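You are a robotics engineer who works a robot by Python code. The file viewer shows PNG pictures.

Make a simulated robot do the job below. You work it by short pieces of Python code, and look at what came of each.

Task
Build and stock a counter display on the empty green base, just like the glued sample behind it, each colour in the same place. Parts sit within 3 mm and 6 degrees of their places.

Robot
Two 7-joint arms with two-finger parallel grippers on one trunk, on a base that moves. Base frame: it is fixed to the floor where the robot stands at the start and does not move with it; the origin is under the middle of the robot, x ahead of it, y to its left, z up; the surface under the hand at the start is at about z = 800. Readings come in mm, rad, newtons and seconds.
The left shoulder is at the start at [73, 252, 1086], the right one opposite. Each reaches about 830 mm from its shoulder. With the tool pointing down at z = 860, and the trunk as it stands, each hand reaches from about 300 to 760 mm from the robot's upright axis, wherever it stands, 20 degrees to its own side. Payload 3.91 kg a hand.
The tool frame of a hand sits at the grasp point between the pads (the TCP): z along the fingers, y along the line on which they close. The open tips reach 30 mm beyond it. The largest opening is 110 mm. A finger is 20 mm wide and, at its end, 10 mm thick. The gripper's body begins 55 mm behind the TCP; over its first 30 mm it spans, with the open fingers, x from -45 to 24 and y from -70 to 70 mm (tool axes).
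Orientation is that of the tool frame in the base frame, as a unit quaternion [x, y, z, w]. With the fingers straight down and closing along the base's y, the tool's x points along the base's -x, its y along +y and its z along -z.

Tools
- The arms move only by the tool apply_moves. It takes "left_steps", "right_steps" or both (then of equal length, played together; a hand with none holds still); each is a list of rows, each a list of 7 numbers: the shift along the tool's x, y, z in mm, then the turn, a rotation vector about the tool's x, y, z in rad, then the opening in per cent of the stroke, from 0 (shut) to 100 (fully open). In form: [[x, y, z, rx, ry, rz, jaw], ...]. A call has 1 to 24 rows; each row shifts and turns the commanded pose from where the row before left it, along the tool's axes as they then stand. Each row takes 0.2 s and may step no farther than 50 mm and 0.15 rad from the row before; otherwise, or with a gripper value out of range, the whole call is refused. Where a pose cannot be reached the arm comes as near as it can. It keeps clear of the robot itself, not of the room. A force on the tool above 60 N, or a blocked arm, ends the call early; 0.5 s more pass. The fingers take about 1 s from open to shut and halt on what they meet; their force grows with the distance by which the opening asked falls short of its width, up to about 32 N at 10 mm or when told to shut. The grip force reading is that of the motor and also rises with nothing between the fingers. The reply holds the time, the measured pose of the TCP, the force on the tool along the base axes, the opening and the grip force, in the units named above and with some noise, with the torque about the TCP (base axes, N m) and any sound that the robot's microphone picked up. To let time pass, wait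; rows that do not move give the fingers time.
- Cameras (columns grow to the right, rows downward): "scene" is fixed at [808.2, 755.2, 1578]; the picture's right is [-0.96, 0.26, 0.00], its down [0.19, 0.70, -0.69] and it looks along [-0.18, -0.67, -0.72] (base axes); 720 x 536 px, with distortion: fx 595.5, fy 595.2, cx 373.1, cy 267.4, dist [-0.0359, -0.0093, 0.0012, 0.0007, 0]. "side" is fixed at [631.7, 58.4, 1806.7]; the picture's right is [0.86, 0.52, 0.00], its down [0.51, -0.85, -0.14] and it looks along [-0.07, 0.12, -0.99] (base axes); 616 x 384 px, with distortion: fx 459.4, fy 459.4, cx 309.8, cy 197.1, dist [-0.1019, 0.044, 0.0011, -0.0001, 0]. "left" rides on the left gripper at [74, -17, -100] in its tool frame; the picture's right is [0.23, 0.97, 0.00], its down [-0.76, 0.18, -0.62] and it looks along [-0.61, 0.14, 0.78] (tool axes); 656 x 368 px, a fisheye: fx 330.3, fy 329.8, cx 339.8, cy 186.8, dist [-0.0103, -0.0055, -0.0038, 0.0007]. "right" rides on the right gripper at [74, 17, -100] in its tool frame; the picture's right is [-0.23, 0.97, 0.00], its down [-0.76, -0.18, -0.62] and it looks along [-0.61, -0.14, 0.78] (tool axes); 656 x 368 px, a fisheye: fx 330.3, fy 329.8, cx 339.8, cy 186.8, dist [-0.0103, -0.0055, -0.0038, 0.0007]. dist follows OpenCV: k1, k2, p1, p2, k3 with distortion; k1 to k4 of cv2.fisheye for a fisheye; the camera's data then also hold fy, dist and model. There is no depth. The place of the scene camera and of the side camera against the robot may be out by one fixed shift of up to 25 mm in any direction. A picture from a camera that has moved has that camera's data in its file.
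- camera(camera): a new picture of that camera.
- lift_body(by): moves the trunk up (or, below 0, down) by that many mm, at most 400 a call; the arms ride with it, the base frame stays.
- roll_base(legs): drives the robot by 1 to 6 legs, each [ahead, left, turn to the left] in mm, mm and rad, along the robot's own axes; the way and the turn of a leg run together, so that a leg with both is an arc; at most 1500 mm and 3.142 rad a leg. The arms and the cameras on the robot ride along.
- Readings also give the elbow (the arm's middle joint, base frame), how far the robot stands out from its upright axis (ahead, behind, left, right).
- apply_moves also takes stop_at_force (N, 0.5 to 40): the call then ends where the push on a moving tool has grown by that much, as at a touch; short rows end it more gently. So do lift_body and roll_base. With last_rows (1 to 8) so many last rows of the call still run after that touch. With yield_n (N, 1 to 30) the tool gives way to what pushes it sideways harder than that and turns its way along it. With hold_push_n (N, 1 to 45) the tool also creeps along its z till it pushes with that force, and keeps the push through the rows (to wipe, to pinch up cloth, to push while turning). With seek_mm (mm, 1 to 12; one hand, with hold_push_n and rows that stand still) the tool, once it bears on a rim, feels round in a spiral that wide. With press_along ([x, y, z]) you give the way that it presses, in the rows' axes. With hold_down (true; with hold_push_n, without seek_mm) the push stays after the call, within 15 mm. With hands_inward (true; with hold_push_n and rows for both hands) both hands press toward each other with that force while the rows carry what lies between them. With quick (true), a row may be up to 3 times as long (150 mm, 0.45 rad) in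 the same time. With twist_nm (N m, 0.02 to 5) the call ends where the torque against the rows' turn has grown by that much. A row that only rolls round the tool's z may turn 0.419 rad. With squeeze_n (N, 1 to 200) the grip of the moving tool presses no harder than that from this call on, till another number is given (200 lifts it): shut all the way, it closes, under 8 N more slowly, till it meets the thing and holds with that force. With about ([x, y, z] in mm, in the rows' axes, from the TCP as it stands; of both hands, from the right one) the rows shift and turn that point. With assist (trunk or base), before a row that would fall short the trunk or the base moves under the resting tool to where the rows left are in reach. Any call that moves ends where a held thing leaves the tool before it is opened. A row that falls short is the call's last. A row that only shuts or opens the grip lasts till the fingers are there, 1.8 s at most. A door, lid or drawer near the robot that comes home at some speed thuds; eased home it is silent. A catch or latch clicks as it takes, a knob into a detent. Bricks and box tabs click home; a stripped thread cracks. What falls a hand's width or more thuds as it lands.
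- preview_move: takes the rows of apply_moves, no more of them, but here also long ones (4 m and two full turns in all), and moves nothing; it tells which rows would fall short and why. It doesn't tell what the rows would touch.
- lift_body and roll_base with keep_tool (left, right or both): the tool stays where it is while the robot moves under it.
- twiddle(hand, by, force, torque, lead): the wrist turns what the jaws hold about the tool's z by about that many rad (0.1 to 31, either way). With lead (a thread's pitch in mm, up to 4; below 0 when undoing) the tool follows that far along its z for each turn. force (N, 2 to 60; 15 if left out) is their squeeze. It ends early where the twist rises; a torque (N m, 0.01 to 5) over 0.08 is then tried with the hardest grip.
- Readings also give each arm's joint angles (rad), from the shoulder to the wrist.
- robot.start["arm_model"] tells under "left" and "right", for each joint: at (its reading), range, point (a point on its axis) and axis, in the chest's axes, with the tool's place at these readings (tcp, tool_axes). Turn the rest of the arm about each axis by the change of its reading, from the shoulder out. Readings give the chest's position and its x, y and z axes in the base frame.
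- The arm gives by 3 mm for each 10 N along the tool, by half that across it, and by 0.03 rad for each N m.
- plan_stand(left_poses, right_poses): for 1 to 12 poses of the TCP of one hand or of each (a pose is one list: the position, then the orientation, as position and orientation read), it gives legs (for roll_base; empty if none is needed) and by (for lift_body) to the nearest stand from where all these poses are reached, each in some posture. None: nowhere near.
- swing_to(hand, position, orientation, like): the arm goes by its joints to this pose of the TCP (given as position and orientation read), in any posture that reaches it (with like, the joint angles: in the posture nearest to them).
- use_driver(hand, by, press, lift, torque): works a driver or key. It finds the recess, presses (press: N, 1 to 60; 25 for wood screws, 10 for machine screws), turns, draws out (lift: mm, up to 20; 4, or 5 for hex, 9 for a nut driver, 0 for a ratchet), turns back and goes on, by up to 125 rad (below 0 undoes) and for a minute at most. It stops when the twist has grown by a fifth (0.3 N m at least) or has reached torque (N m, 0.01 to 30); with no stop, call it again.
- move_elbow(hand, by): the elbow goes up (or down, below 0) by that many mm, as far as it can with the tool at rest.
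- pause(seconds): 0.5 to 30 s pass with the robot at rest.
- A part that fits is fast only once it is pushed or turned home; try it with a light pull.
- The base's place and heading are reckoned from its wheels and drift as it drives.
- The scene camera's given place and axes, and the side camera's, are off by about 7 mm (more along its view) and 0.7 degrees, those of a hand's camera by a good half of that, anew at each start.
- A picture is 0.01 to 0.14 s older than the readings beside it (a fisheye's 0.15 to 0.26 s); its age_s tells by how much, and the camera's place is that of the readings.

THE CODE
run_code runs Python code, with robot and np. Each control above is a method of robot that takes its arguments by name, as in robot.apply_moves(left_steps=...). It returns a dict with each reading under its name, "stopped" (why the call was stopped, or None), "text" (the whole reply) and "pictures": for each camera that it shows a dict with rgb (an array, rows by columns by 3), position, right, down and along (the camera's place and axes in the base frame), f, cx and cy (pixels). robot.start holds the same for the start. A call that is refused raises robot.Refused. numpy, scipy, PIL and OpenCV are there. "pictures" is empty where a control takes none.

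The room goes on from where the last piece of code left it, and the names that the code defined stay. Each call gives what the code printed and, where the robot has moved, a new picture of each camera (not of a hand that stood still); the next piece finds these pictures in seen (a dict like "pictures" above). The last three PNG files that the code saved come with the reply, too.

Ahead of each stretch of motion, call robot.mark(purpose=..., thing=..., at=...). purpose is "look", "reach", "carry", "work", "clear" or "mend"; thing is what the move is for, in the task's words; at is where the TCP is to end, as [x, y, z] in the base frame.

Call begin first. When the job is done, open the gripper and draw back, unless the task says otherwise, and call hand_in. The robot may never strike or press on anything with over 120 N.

Request:
begin()

```text
The code runs in /workdir/runs/start0.
time: 0.0
left_position: [467.7, 376.3, 1125.6]
left_orientation: [-0.001, 1.0, 0.0, 0.0]
left_wrist_force: [0.3, 0.7, -0.7]
left_moment: [0.01, 0.0, 0.01]
left_grip_width: 110.1
left_grasp_force: 0.0
left_joint angles: [0.086, 2.227, 0.719, 1.676, 2.168, -1.653, 0.506]
left_elbow: [187.5, 504.3, 1270.1]
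right_position: [424.9, -78.5, 1133.8]
right_orientation: [0.0, 1.0, 0.0, 0.0]
right_wrist_force: [0.4, 0.3, 0.0]
right_moment: [0.02, 0.01, -0.03]
right_grip_width: 110.1
right_grasp_force: 0.0
right_joint angles: [2.379, 0.379, -1.161, 1.742, -1.201, 2.011, -1.641]
right_elbow: [379.5, -351.7, 1184.7]
trunk travel left (down, up): [-350.0, 164.0]
robot x, y, heading: [1.2, -0.9, 0.003]
stands out: [518.0, 306.0, 583.0, 420.0]
chest position: [56.5, 0.5, 1097.0]
chest axes: [[0.8595, 0.0, -0.5112], [0.0, 1.0, 0.0], [0.5112, 0.0, 0.8595]]
at 0 s; pictures: scene, right, left, side
```

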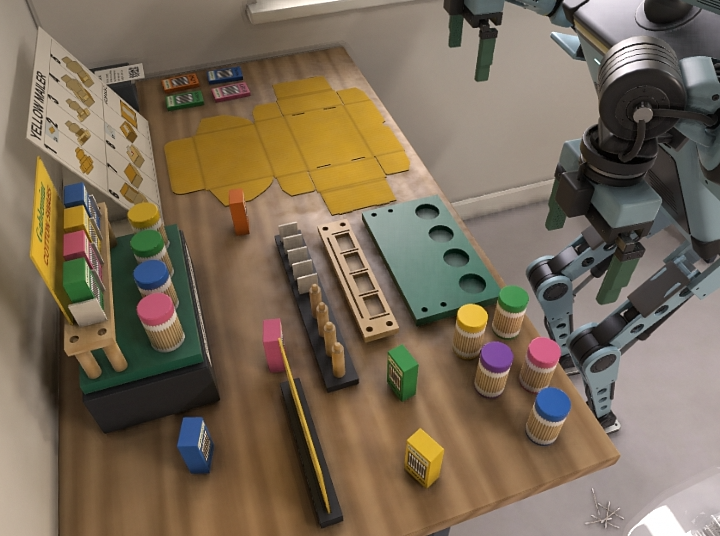

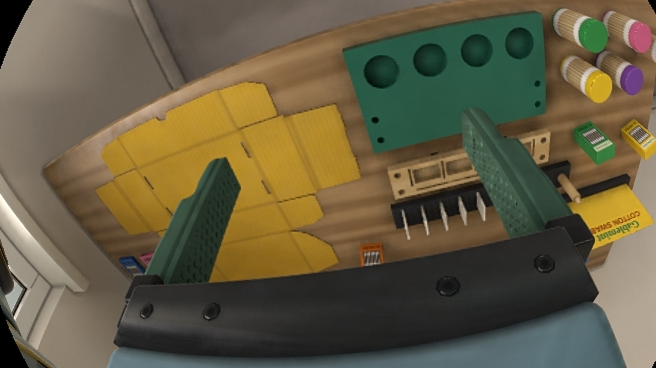

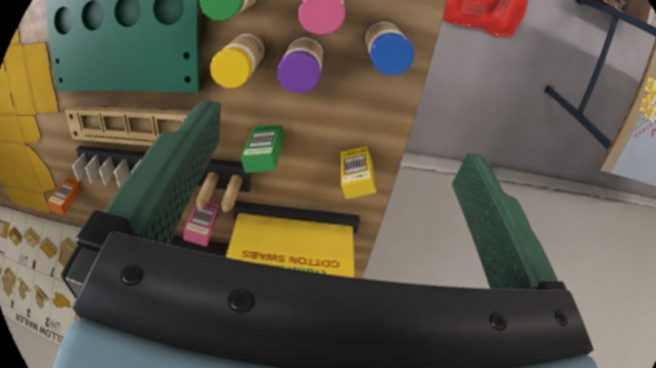

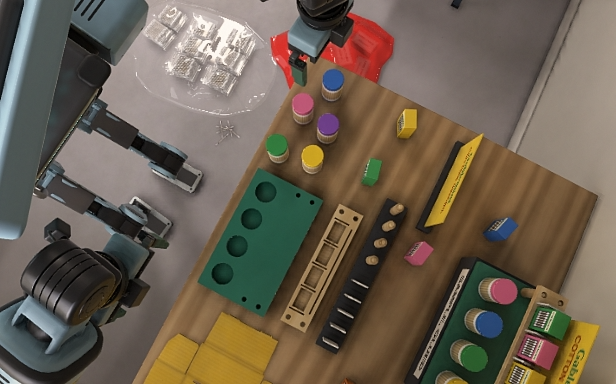

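```python
import cv2, os
from PIL import Image
print(os.getcwd())
print(robot.start.keys())
P=robot.start['pictures']
for k,p in P.items():
    print(k,{a:(b if a!='rgb' else b.shape) for a,b in p.items()})
print(robot.start['arm_model'])
def crop(p,x0,y0,x1,y1,s,name):
    im=p['rgb'][y0:y1,x0:x1] if isinstance(p,dict) else p[y0:y1,x0:x1]
    im=cv2.resize(im,None,fx=s,fy=s,interpolation=cv2.INTER_CUBIC)
    Image.fromarray(im).save(name)
crop(P['scene'],10,140,260,450,4,'a.png')
crop(P['scene'],240,170,600,536,3,'b.png')
crop(P['side'],390,230,616,384,5,'c.png')
```

```text
/workdir/runs/start0
dict_keys(['stopped', 'text', 'time', 'left_position', 'left_orientation', 'left_wrist_force', 'left_moment', 'left_grip_width', 'left_grasp_force', 'left_joint angles', 'left_elbow', 'right_position', 'right_orientation', 'right_wrist_force', 'right_moment', 'right_grip_width', 'right_grasp_force', 'right_joint angles', 'right_elbow', 'trunk travel left (down, up)', 'robot x, y, heading', 'stands out', 'chest position', 'chest axes', 'pictures', 'arm_model'])
scene {'position': array([ 808.2,  755.2, 1578. ]), 'right': array([-0.9644,  0.2643,  0.    ]), 'down': array([ 0.191 ,  0.6968, -0.6914]), 'along': array([-0.1827, -0.6668, -0.7225]), 'f': 595.5, 'cx': 373.1, 'cy': 267.4, 'fy': 595.2, 'dist': array([-0.0359, -0.0093,  0.0012,  0.0007,  0.    ]), 'model': 'radial', 'age_s': 0.114, 'rgb': (536, 720, 3)}
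right {'position': array([ 350.7,  -60.8, 1234.1]), 'right': array([0.2286, 0.9735, 0.0011]), 'down': array([ 0.7625, -0.1797,  0.6216]), 'along': array([ 0.6053, -0.1413, -0.7834]), 'f': 330.3, 'cx': 339.8, 'cy': 186.8, 'fy': 329.8, 'dist': array([-0.0103, -0.0055, -0.0038,  0.0007]), 'model': 'fisheye', 'age_s': 0.186, 'rgb': (368, 656, 3)}
left {'position': array([ 393.4,  360.1, 1226.1]), 'right': array([-2.281e-01,  9.736e-01, -4.000e-04]), 'down': array([0.7615, 0.1787, 0.623 ]), 'along': array([ 0.6068,  0.1418, -0.7821]), 'f': 330.3, 'cx': 339.8, 'cy': 186.8, 'fy': 329.8, 'dist': array([-0.0103, -0.0055, -0.0038,  0.0007]), 'model': 'fisheye', 'age_s': 0.218, 'rgb': (368, 656, 3)}
side {'position': array([ 631.7,   58.4, 1806.7]), 'right': array([0.8554, 0.5179, 0.    ]), 'down': array([ 0.513 , -0.8473, -0.1372]), 'along': array([-0.0711,  0.1174, -0.9905]), 'f': 459.4, 'cx': 309.8, 'cy': 197.1, 'fy': 459.4, 'dist': array([-1.019e-01,  4.400e-02,  1.100e-03, -1.000e-04,  0.000e+00]), 'model': 'radial', 'age_s': 0.113, 'rgb': (384, 616, 3)}
{'left': {'at': [0.08465, 2.22756, 0.71942, 1.67517, 2.1684, -1.65352, 0.50649], 'range': [[-1.15192, 2.96706], [-0.40143, 2.56563], [-2.56563, 2.56563], [0.03491, 2.51327], [-2.86234, 2.86234], [-2.00713, 2.00713], [-3.00197, 3.00197]], 'point': [[20.0, 182.0, 0.0], [20.0, 252.0, 0.0], [14.8, 331.1, 60.7], [24.0, 503.5, 220.0], [94.1, 478.5, 290.8], [241.8, 377.7, 398.8], [269.9, 377.7, 351.5]], 'axis': [[0.0, -1.0, 0.0], [0.9964, 0.0, 0.0846], [0.0516, -0.792, -0.6083], [0.7069, 0.4592, -0.5379], [-0.7069, 0.4825, -0.5171], [-0.416, -0.875, -0.2478], [-0.5116, -0.0001, 0.8592]], 'slides': [False, False, False, False, False, False, False], 'tcp': [339.0, 377.7, 235.5], 'tool_axes': [[-0.8592, -0.001, -0.5116], [-0.0009, 1.0,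 -0.0004], [0.5116, 0.0001, -0.8592]]}, 'right': {'at': [2.37906, 0.37874, -1.16099, 1.74184, -1.20114, 2.00992, -1.64043], 'range': [[-1.15192, 2.96706], [-0.40143, 2.56563], [-2.56563, 2.56563], [0.03491, 2.51327], [-2.86234, 2.86234], [-2.00713, 2.00713], [-3.00197, 3.00197]], 'point': [[20.0, -182.0, 0.0], [20.0, -252.0, 0.0], [84.1, -288.9, 67.1], [232.0, -349.5, 239.2], [234.7, -267.3, 300.9], [200.8, -78.7, 384.1], [228.9, -78.7, 336.9]], 'axis': [[0.0, -1.0, 0.0], [0.7231, 0.0, -0.6908], [0.6418, -0.3697, 0.6718], [-0.765, -0.3702, 0.5271], [-0.1623, 0.9027, 0.3985], [-0.8576, 0.0707, -0.5094], [0.5107, 0.0003, -0.8597]], 'slides': [False, False, False, False, False, False, False], 'tcp': [297.9, -78.7, 220.8], 'tool_axes': [[-0.8597, 0.0012, -0.5107], [0.0008, 1.0, 0.0009], [0.5107, 0.0003, -0.8597]]}}
at 0 s; pictures: a.png, b.png, c.png
```

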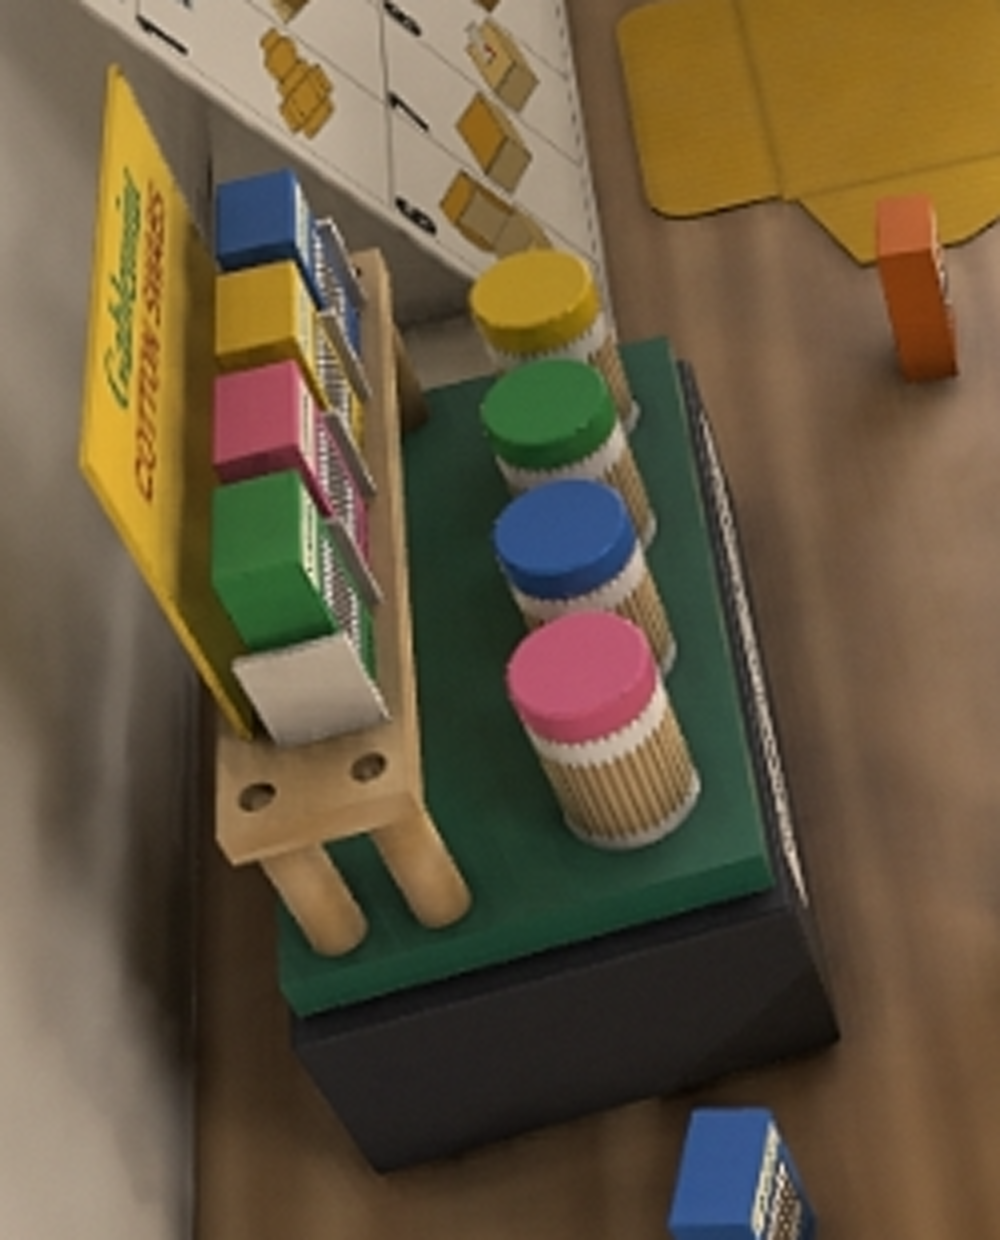

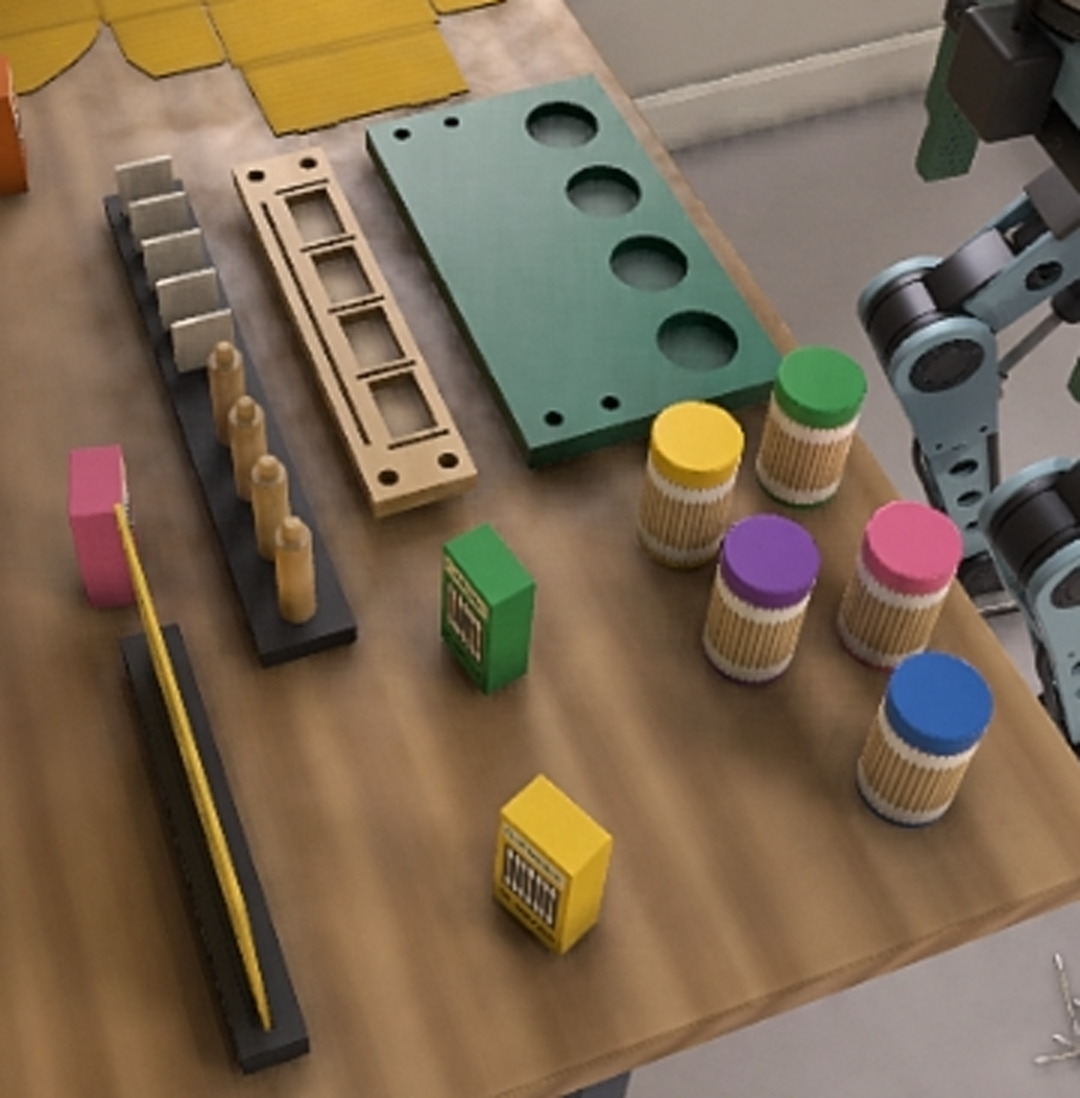

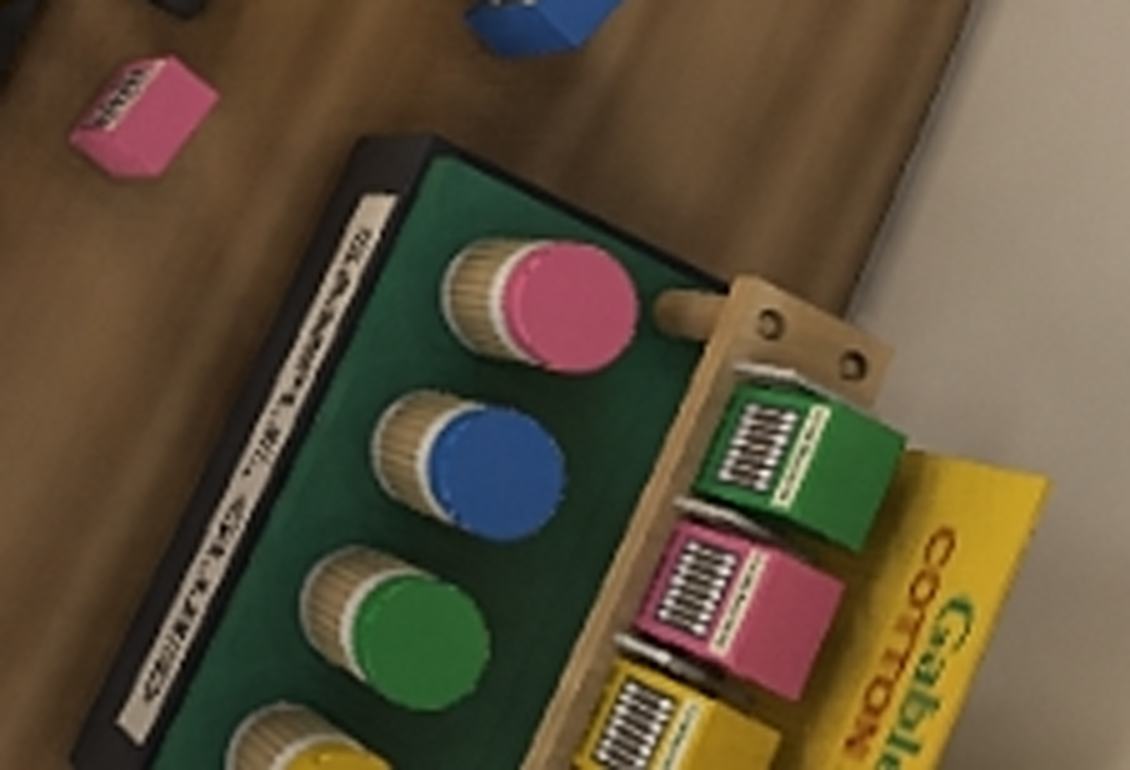

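```python
def avgpic(cam,n=8):
    ps=[]
    for i in range(n):
        r=robot.camera(camera=cam)
        ps.append(r['pictures'][cam])
    p=dict(ps[-1])
    p['rgbf']=np.mean([q['rgb'].astype(np.float32) for q in ps],0)
    p['rgb']=np.clip(p['rgbf']+.5,0,255).astype(np.uint8)
    return p
A0={k:avgpic(k,8) for k in ['scene','side','left','right']}
for k in A0: print(k,A0[k]['position'],A0[k]['along'], np.abs(A0[k]['rgbf']-P[k]['rgb']).mean())
crop(A0['side'],180,50,530,384,3.5,'a.png')
crop(A0['left'],0,0,440,290,3,'b.png')
crop(A0['right'],320,0,656,290,4,'c.png')
```

```text
scene [ 808.2  755.2 1578. ] [-0.1827 -0.6668 -0.7225] 0.67644155
side [ 631.7   58.4 1806.7] [-0.0711  0.1174 -0.9905] 0.6465249
left [ 393.4  360.1 1226.1] [ 0.6068  0.1418 -0.7821] 2.1766934
right [ 350.7  -60.8 1234.1] [ 0.6053 -0.1413 -0.7834] 6.6631804
at 0 s; pictures: a.png, b.png, c.png
```

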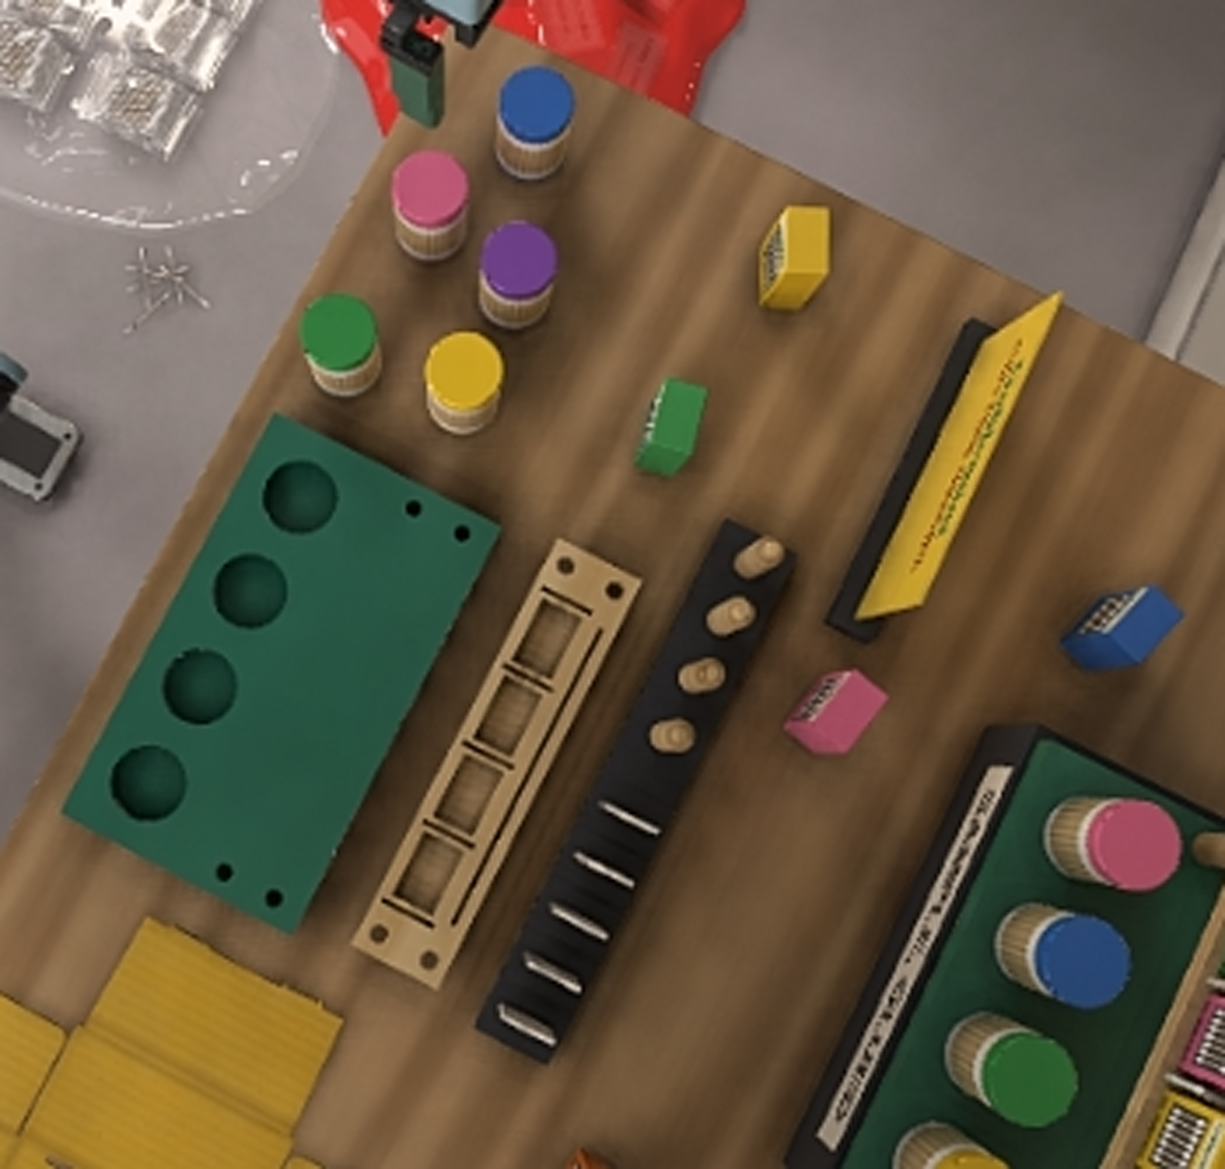

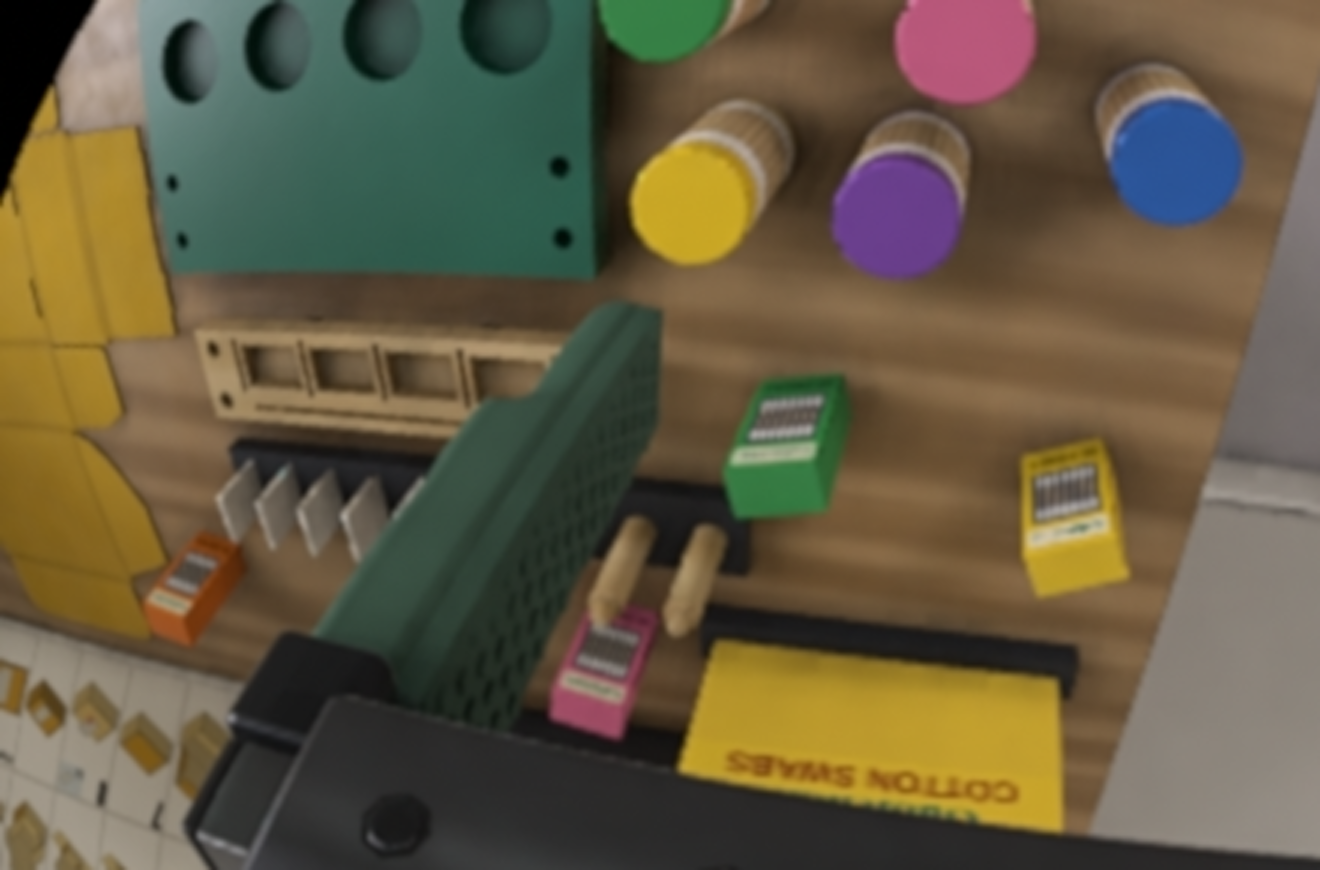

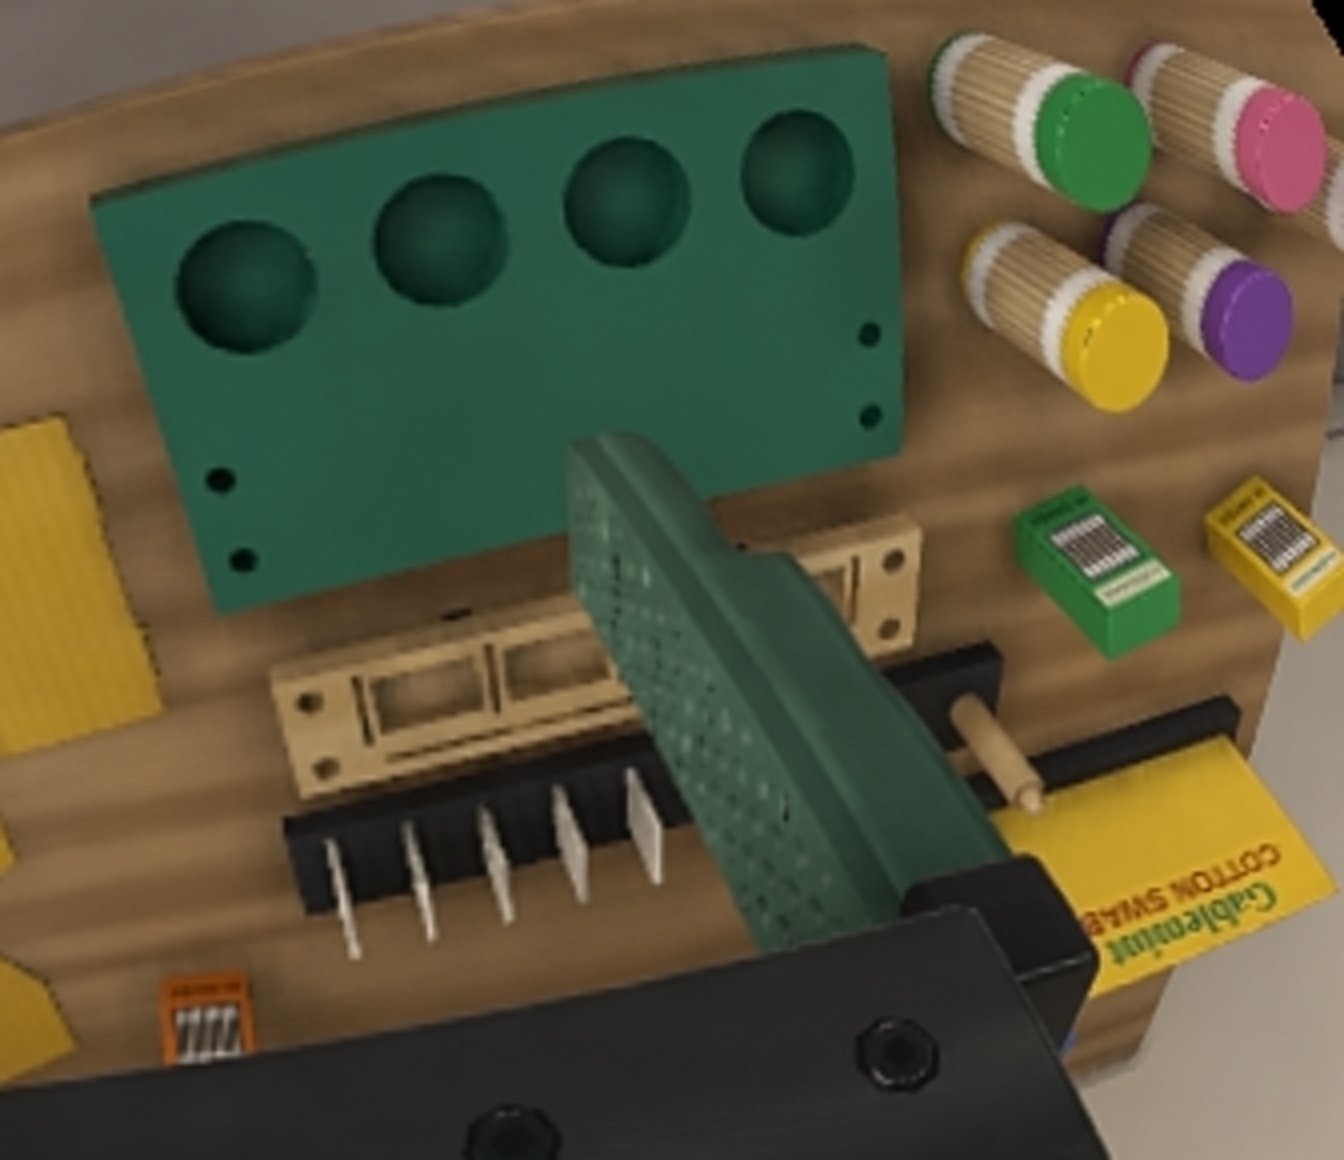

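```python
from scipy.spatial.transform import Rotation as Rot
from scipy.optimize import least_squares
np.set_printoptions(precision=2,suppress=True,linewidth=160)
def camR(p):
    R=np.array([p['right'],p['down'],p['along']],float)
    u,s,vt=np.linalg.svd(R); return u@vt
def proj(p,X):
    X=np.atleast_2d(np.array(X,float))
    c=(X-p['position'])@camR(p).T
    d=p['dist']
    if p['model']=='fisheye':
        r=np.hypot(c[:,0],c[:,1]); th=np.arctan2(r,c[:,2])
        td=th*(1+d[0]*th**2+d[1]*th**4+d[2]*th**6+d[3]*th**8)
        k=td/np.maximum(r,1e-9); x=c[:,0]*k;y=c[:,1]*k
    else:
        a=c[:,0]/c[:,2];b=c[:,1]/c[:,2];r2=a*a+b*b
        k=1+d[0]*r2+d[1]*r2**2+d[4]*r2**3
        x=a*k+2*d[2]*a*b+d[3]*(r2+2*a*a); y=b*k+d[2]*(r2+2*b*b)+2*d[3]*a*b
    return np.c_[p['f']*x+p['cx'],p['fy']*y+p['cy']]
def ray(p,uv):
    uv=np.atleast_2d(np.array(uv,float)); d=p['dist']
    x=(uv[:,0]-p['cx'])/p['f']; y=(uv[:,1]-p['cy'])/p['fy']
    if p['model']=='fisheye':
        td=np.hypot(x,y); th=td.copy()
        for i in range(30): th=td/(1+d[0]*th**2+d[1]*th**4+d[2]*th**6+d[3]*th**8)
        k=np.sin(th)/np.maximum(td,1e-9); c=np.c_[x*k,y*k,np.cos(th)]
    else:
        a=x.copy();b=y.copy()
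        for i in range(30):
            r2=a*a+b*b;k=1+d[0]*r2+d[1]*r2**2+d[4]*r2**3
            a,b=(x-2*d[2]*a*b-d[3]*(r2+2*a*a))/k,(y-d[2]*(r2+2*b*b)-2*d[3]*a*b)/k
        c=np.c_[a,b,np.ones_like(a)]; c/=np.linalg.norm(c,axis=1)[:,None]
    return c@camR(p)
def onz(p,uv,z):
    d=ray(p,uv); t=(z-p['position'][2])/d[:,2]
    return (p['position']+d*t[:,None]).squeeze()
def tri(obs):
    A=np.zeros((3,3));b=np.zeros(3)
    for p,uv in obs:
        d=ray(p,uv)[0];M=np.eye(3)-np.outer(d,d);A+=M;b+=M@p['position']
    X=np.linalg.solve(A,b)
    return X,[np.round(proj(p,X)[0]-uv,1) for p,uv in obs]
def uc(x0,y0,s,u,v): return np.array([x0+(u+.5)/s-.5,y0+(v+.5)/s-.5])
sc=lambda u,v:uc(240,170,3,u,v)
sd=lambda u,v:uc(180,50,3.5,u,v)
lf=lambda u,v:uc(0,0,3,u,v)
rt=lambda u,v:uc(320,0,4,u,v)
F={ # name: scene, side, left, right
'hRF':(sc(451,122),sd(224,872),lf(172,183),rt(220,480)),
'hRB':(sc(402,134),sd(274,898),lf(182,241),rt(243,560)),
'hLF':(sc(610,403),sd(413,508),lf(559,167),rt(869,334)),
'hLB':(sc(553,418),sd(462,533),lf(563,238),rt(871,416)),
'sRF':(sc(308,163),sd(379,933),lf(213,349),rt(310,702)),
'sRB':(sc(256,176),sd(429,960),lf(226,400),rt(326,768)),
'sLF':(sc(449,460),sd(565,566),None,rt(893,561)),
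'sLB':(sc(388,477),sd(614,590),None,rt(889,628)),
'w0':(sc(562,124),sd(149,783),lf(190,61),rt(247,287)),
'w1':(sc(604,191),sd(200,686),lf(277,45),rt(441,240)),
'w2':(sc(649,263),sd(250,591),None,rt(627,202)),
'w3':(sc(698,340),sd(300,497),None,rt(797,173)),
'tubY':(sc(697,436),sd(464,369),lf(692,205),rt(1122,352)),
'tubG':(sc(821,379),sd(339,329),None,rt(1101,146)),
'tubV':(sc(771,551),sd(519,257),lf(897,218),rt(1256,324)),
'tubP':(sc(913,537),sd(430,186),None,rt(1290,153)),
'tubB':(sc(940,692),sd(537,102),lf(1178,166),None),
}
cams=['scene','side','left','right']
for k,v in F.items():
    X,e=tri([(A0[c],uv) for c,uv in zip(cams,v) if uv is not None])
    X2,e2=tri([(A0[c],uv) for c,uv in zip(cams,v) if uv is not None and c in('left','right')]) if v[2] is not None and v[3] is not None else (None,None)
    print(k,X,e,'| hands',X2,e2)
```

```text
hRF [554.08 -68.19 832.92] [array([-2.5,  0.9]), array([ 3.1, -5.5]), array([-3.6,  0.5]), array([-6.1, -1.5])] | hands [555.84 -60.34 832.27] [array([-0.4,  1.4]), array([-0.2, -1.7])]
hRB [587.55 -65.44 832.92] [array([-2.7,  0.9]), array([ 3. , -5.6]), array([-3.7, -0. ]), array([-5.5, -1.2])] | hands [589.87 -57.97 831.5 ] [array([-0.3,  1.1]), array([-0.1, -1.3])]
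hLF [535.56 178.09 831.92] [array([-2.4,  1.1]), array([ 2.7, -5.6]), array([-7.4,  1. ]), array([-3.7, -3.3])] | hands [538.54 186.45 828.58] [array([-0.8,  2.9]), array([-0.2, -2.7])]
hLB [569.12 180.71 832.33] [array([-2.3,  1.3]), array([ 2.7, -5.8]), array([-7.6,  0.8]), array([-3.6, -3. ])] | hands [572.64 189.46 828.28] [array([-0.8,  2.8]), array([-0.2, -2.7])]
sRF [651.67 -49.91 836.96] [array([-2.7,  1. ]), array([ 3. , -5.6]), array([-4.1, -0.1]), array([-4.8, -1.2])] | hands [654.87 -42.85 834.43] [array([-0.3,  1.2]), array([-0.1, -1.3])]
sRB [685.14 -47.61 836.78] [array([-2.8,  0.8]), array([ 3.1, -5.8]), array([-4.1, -0.3]), array([-4.6, -1.2])] | hands [688.66 -40.56 834.27] [array([-0.3,  1.2]), array([-0.1, -1.3])]
sLF [632.05 191.45 841.01] [array([-3., -3.]), array([ 1.4, -4.8]), array([-3.9, -1.4])] | hands None None
sLB [665.16 194.09 840.78] [array([-2.5, -3. ]), array([ 1.5, -4.7]), array([-3.8, -1.1])] | hands None None
w0 [487.   -47.23 832.68] [array([-2.5,  1.2]), array([ 2.9, -5.5]), array([-4.1,  1.2]), array([-6.6, -2.2])] | hands [488.78 -39.25 831.77] [array([-0.5,  1.9]), array([-0.2, -2.3])]
w1 [481.95  17.62 832.21] [array([-2.5,  1. ]), array([ 2.6, -5.4]), array([-4.7,  1.5]), array([-5.8, -2.9])] | hands [483.81  25.14 830.95] [array([-0.6,  2.4]), array([-0.2, -2.7])]
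w2 [477.59  80.17 838.08] [array([-2.9, -2.4]), array([ 1.9, -4.7]), array([-5.1, -1.7])] | hands None None
w3 [472.94 144.17 837.82] [array([-3.2, -2.6]), array([ 1.7, -4.4]), array([-4.3, -2.1])] | hands None None
tubY [523.43 256.46 890.64] [array([-2.4,  1.9]), array([ 2.5, -5.7]), array([-10.4,   0.9]), array([-2.4, -3.5])] | hands [527.12 266.09 885.55] [array([-1.1,  3.6]), array([-0.1, -3. ])]
tubG [449.33 233.5  895.6 ] [array([-3.6, -2.5]), array([ 1.3, -3.8]), array([-3.1, -2.6])] | hands None None
tubV [515.7  331.23 892.1 ] [array([-2. ,  1.9]), array([ 2.2, -5.9]), array([-11.8,   0.9]), array([-1.5, -3.4])] | hands [519.45 342.45 885.6 ] [array([-1.3,  4. ]), array([-0.1, -3.1])]
tubP [449.19 335.64 895.71] [array([-4.1, -2.7]), array([ 1.3, -3.8]), array([-2.5, -2.6])] | hands None None
tubB [472.42 420.67 889.17] [array([-1.4,  2.8]), array([ 1., -6.]), array([-12.8,  -2.4])] | hands None None
at 0 s; pictures: none, as the robot has not moved
```

```python
def adj(p,dp,dr):
    q=dict(p); R=camR(p)@Rot.from_rotvec(dr).as_matrix().T
    q['position']=p['position']+dp; q['right'],q['down'],q['along']=R; return q
names=list(F)
X0=np.array([tri([(A0[c],uv) for c,uv in zip(cams,F[k]) if uv is not None])[0] for k in names])
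groups=[[n for n in names if n[0] in 'hw'],[n for n in names if n[0]=='s'],[n for n in names if n[0]=='t']]
def unpack(x):
    sh=x[:3]; C={}
    for i,c in enumerate(cams):
        C[c]=adj(A0[c],x[3+6*i:6+6*i]+(sh if i<2 else 0),x[6+6*i:9+6*i])
    return C,x[27:].reshape(-1,3)
def res(x):
    C,X=unpack(x); r=[x[:3]/14]
    for i,c in enumerate(cams):
        r+= [x[3+6*i:6+6*i]/(5 if i<2 else 2.5), x[6+6*i:9+6*i]/(0.008 if i<2 else .005)]
    for j,k in enumerate(names):
        for c,uv in zip(cams,F[k]):
            if uv is not None: r.append((proj(C[c],X[j])[0]-uv)/(0.3 if k[0]!='t' else .6))
    for g in groups:
        z=X[[names.index(n) for n in g],2]; r.append((z-z.mean())/.2)
    return np.concatenate(r)
s=least_squares(res,np.r_[np.zeros(27),X0.ravel()],x_scale='jac')
C0,X=unpack(s.x); print(s.cost,s.x[:3]); 
for i,c in enumerate(cams): print(c,s.x[3+6*i:6+6*i],np.degrees(s.x[6+6*i:9+6*i]))
for j,k in enumerate(names): print(k,X[j],[np.round(proj(C0[c],X[j])[0]-uv,1) for c,uv in zip(cams,F[k]) if uv is not None])
def ortho(p,z,x0,x1,y0,y1,s):
    # top view: x up, y left
    xs=np.arange(x1,x0,-1/s); ys=np.arange(y1,y0,-1/s)
    YY,XX=np.meshgrid(ys,xs)
    uv=proj(p,np.c_[XX.ravel(),YY.ravel(),np.full(XX.size,z)]).reshape(XX.shape+(2,)).astype(np.float32)
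    return cv2.remap(p['rgb'],uv[...,0],uv[...,1],cv2.INTER_CUBIC)
crop(A0['scene'],480,0,720,460,3,'a.png')
crop(A0['side'],0,0,300,384,3,'b.png')
crop(A0['scene'],265,210,375,400,7,'c.png')
```

```text
17.417238123909517 [ 1.21 16.34  4.74]
scene [ 1.58  0.99 -0.28] [ 0.09 -0.24  0.25]
side [-1.43  1.1   0.88] [ 0.32 -0.07  0.29]
left [ 2.71 -1.44 -3.02] [ 0.21 -0.11 -0.2 ]
right [-2.75  0.92  2.87] [-0.19  0.46  0.28]
hRF [555.64 -60.13 827.28] [array([0.1, 0.1]), array([0.1, 0. ]), array([ 0.1, -0. ]), array([-0.1,  0. ])]
hRB [589.36 -57.36 827.27] [array([-0.1,  0.1]), array([-0., -0.]), array([ 0. , -0.3]), array([0. , 0.2])]
hLF [536.53 188.31 827.25] [array([ 0.1, -0.3]), array([0.1, 0.1]), array([0.3, 0. ]), array([-0.1,  0. ])]
hLB [570.4  191.03 827.29] [array([0.2, 0.1]), array([ 0.1, -0. ]), array([0. , 0.1]), array([-0.3, -0.1])]
sRF [654.04 -41.65 831.31] [array([0.1, 0.2]), array([-0.1,  0.1]), array([-0.1, -0. ]), array([0.1, 0. ])]
sRB [687.77 -39.22 831.28] [array([ 0. , -0.1]), array([-0., -0.]), array([-0. ,  0.1]), array([ 0., -0.])]
sLF [634.92 206.51 831.31] [array([-0.3, -0.1]), array([ 0.1, -0.2]), array([-0. , -0.2])]
sLB [668.67 209.25 831.3 ] [array([ 0.1, -0.1]), array([ 0.2, -0. ]), array([-0.1, -0. ])]
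w0 [487.91 -39.02 827.27] [array([-0. ,  0.3]), array([-0. , -0.1]), array([-0.2, -0. ]), array([-0.1,  0. ])]
w1 [482.7   26.44 827.23] [array([-0. , -0.1]), array([-0.1,  0. ]), array([0. , 0.1]), array([ 0.1, -0.1])]
w2 [477.81  92.03 827.2 ] [array([-0.1, -0.2]), array([ 0., -0.]), array([ 0.1, -0. ])]
w3 [472.79 157.49 827.22] [array([-0.1, -0.1]), array([-0.,  0.]), array([ 0.1, -0.1])]
tubY [523.96 267.36 887.6 ] [array([0.2, 0. ]), array([-0.1,  0. ]), array([-0.3,  0.1]), array([0.6, 0.1])]
tubG [448.54 248.63 887.61] [array([ 0.1, -0.2]), array([-0.2,  0.4]), array([0.5, 0.1])]
tubV [516.23 342.47 887.65] [array([0.2, 0.4]), array([-0.2,  0.3]), array([-0.2,  0. ]), array([0.1, 0.1])]
tubP [447.85 352.65 887.66] [array([0.1, 0.3]), array([-0.1,  0.3]), array([-0.1,  0. ])]
tubB [474.58 433.17 887.68] [array([-0.1,  0.6]), array([-0.2, -0.1]), array([-0.3, -0.2])]
at 0 s; pictures: a.png, b.png, c.png
```

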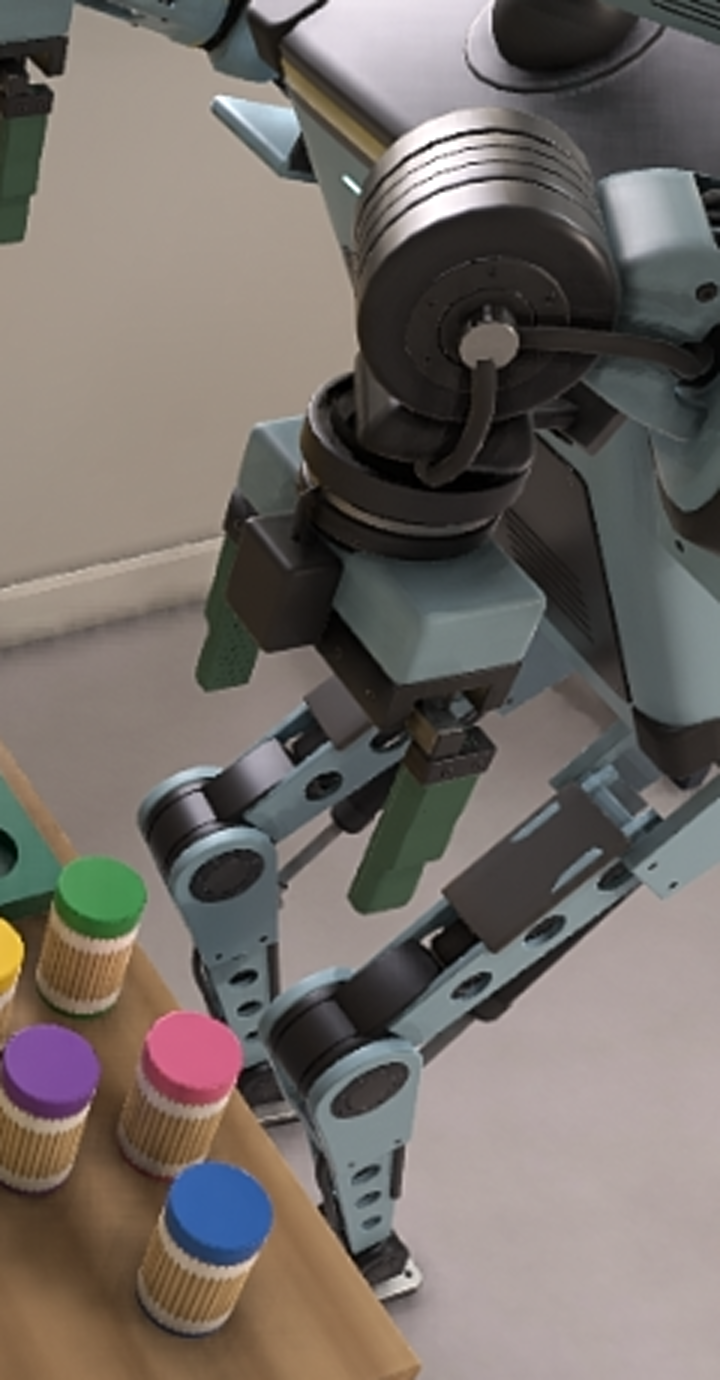

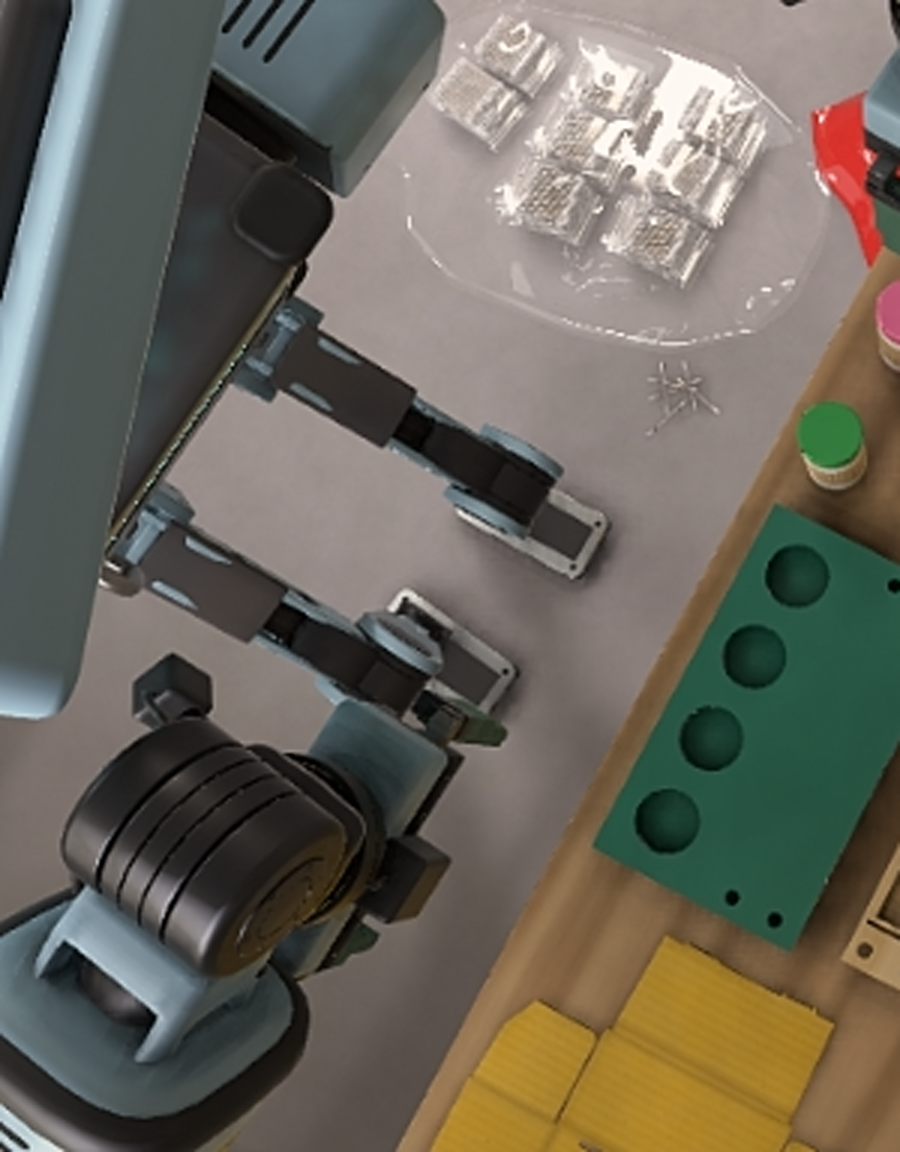

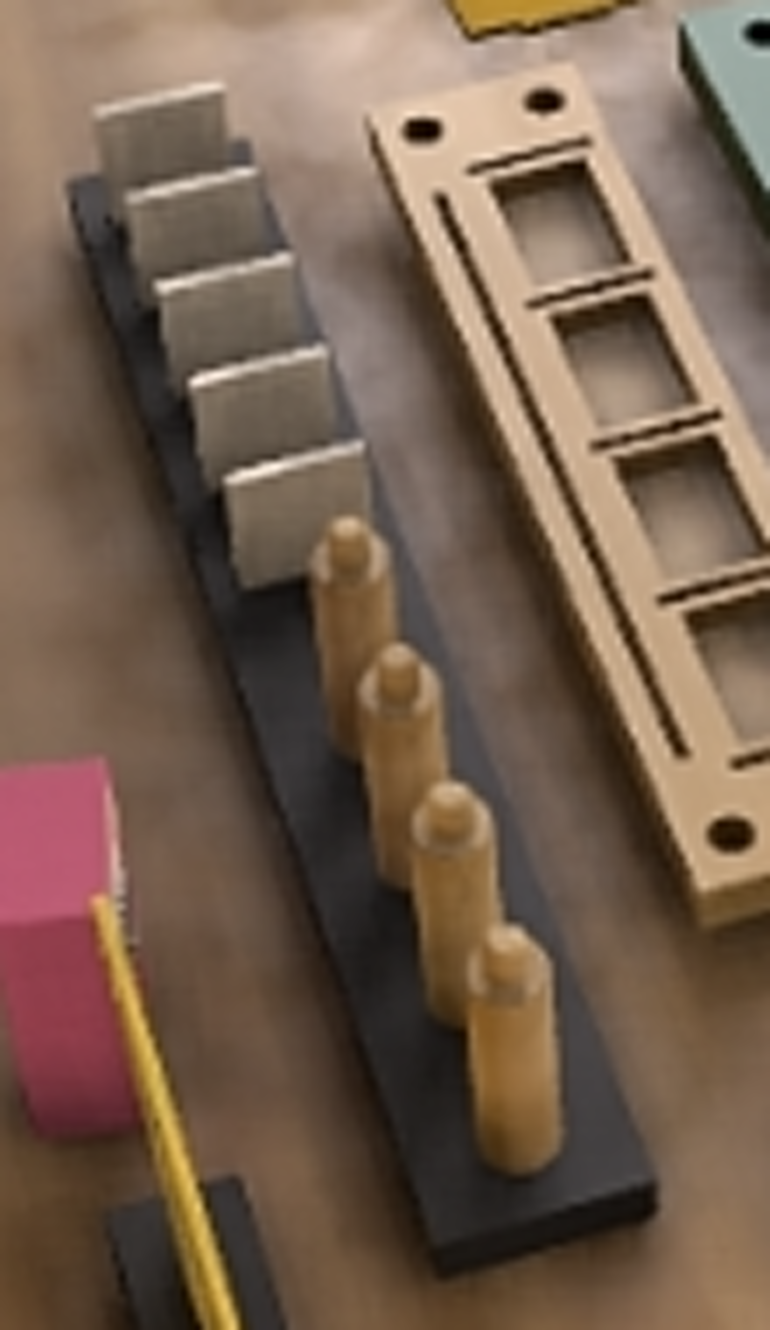

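```python
def cropg(p,x0,y0,x1,y1,s,name,step=10,pts=None,gamma=1.0,lines=None):
    src=p['rgb']
    im=cv2.resize(src[y0:y1,x0:x1],None,fx=s,fy=s,interpolation=cv2.INTER_CUBIC)
    if gamma!=1: im=(255*(im/255.)**gamma).astype(np.uint8)
    im=np.ascontiguousarray(im)
    T=lambda uv:((np.array(uv)-[x0,y0]+.5)*s-.5)
    if pts is not None:
        for u,v in T(proj(p,pts)):
            cv2.drawMarker(im,(int(round(u)),int(round(v))),(255,0,0),cv2.MARKER_CROSS,9,1)
    if lines is not None:
        for L in lines:
            L=np.array(L,float)
            Q=np.concatenate([np.linspace(L[i],L[i+1],8) for i in range(len(L)-1)])
            cv2.polylines(im,[np.round(T(proj(p,Q))*16).astype(np.int32)],False,(0,255,255),1,cv2.LINE_AA,4)
    if name: Image.fromarray(im).save(name)
    return im
cropg(C0['side'],305,185,425,365,7,'a.png',gamma=.75)
cropg(C0['right'],380,140,600,260,6,'b.png',gamma=.75)
cropg(C0['left'],50,100,400,290,4,'c.png',gamma=.75);
```

```text
at 0 s; pictures: a.png, b.png, c.png
```

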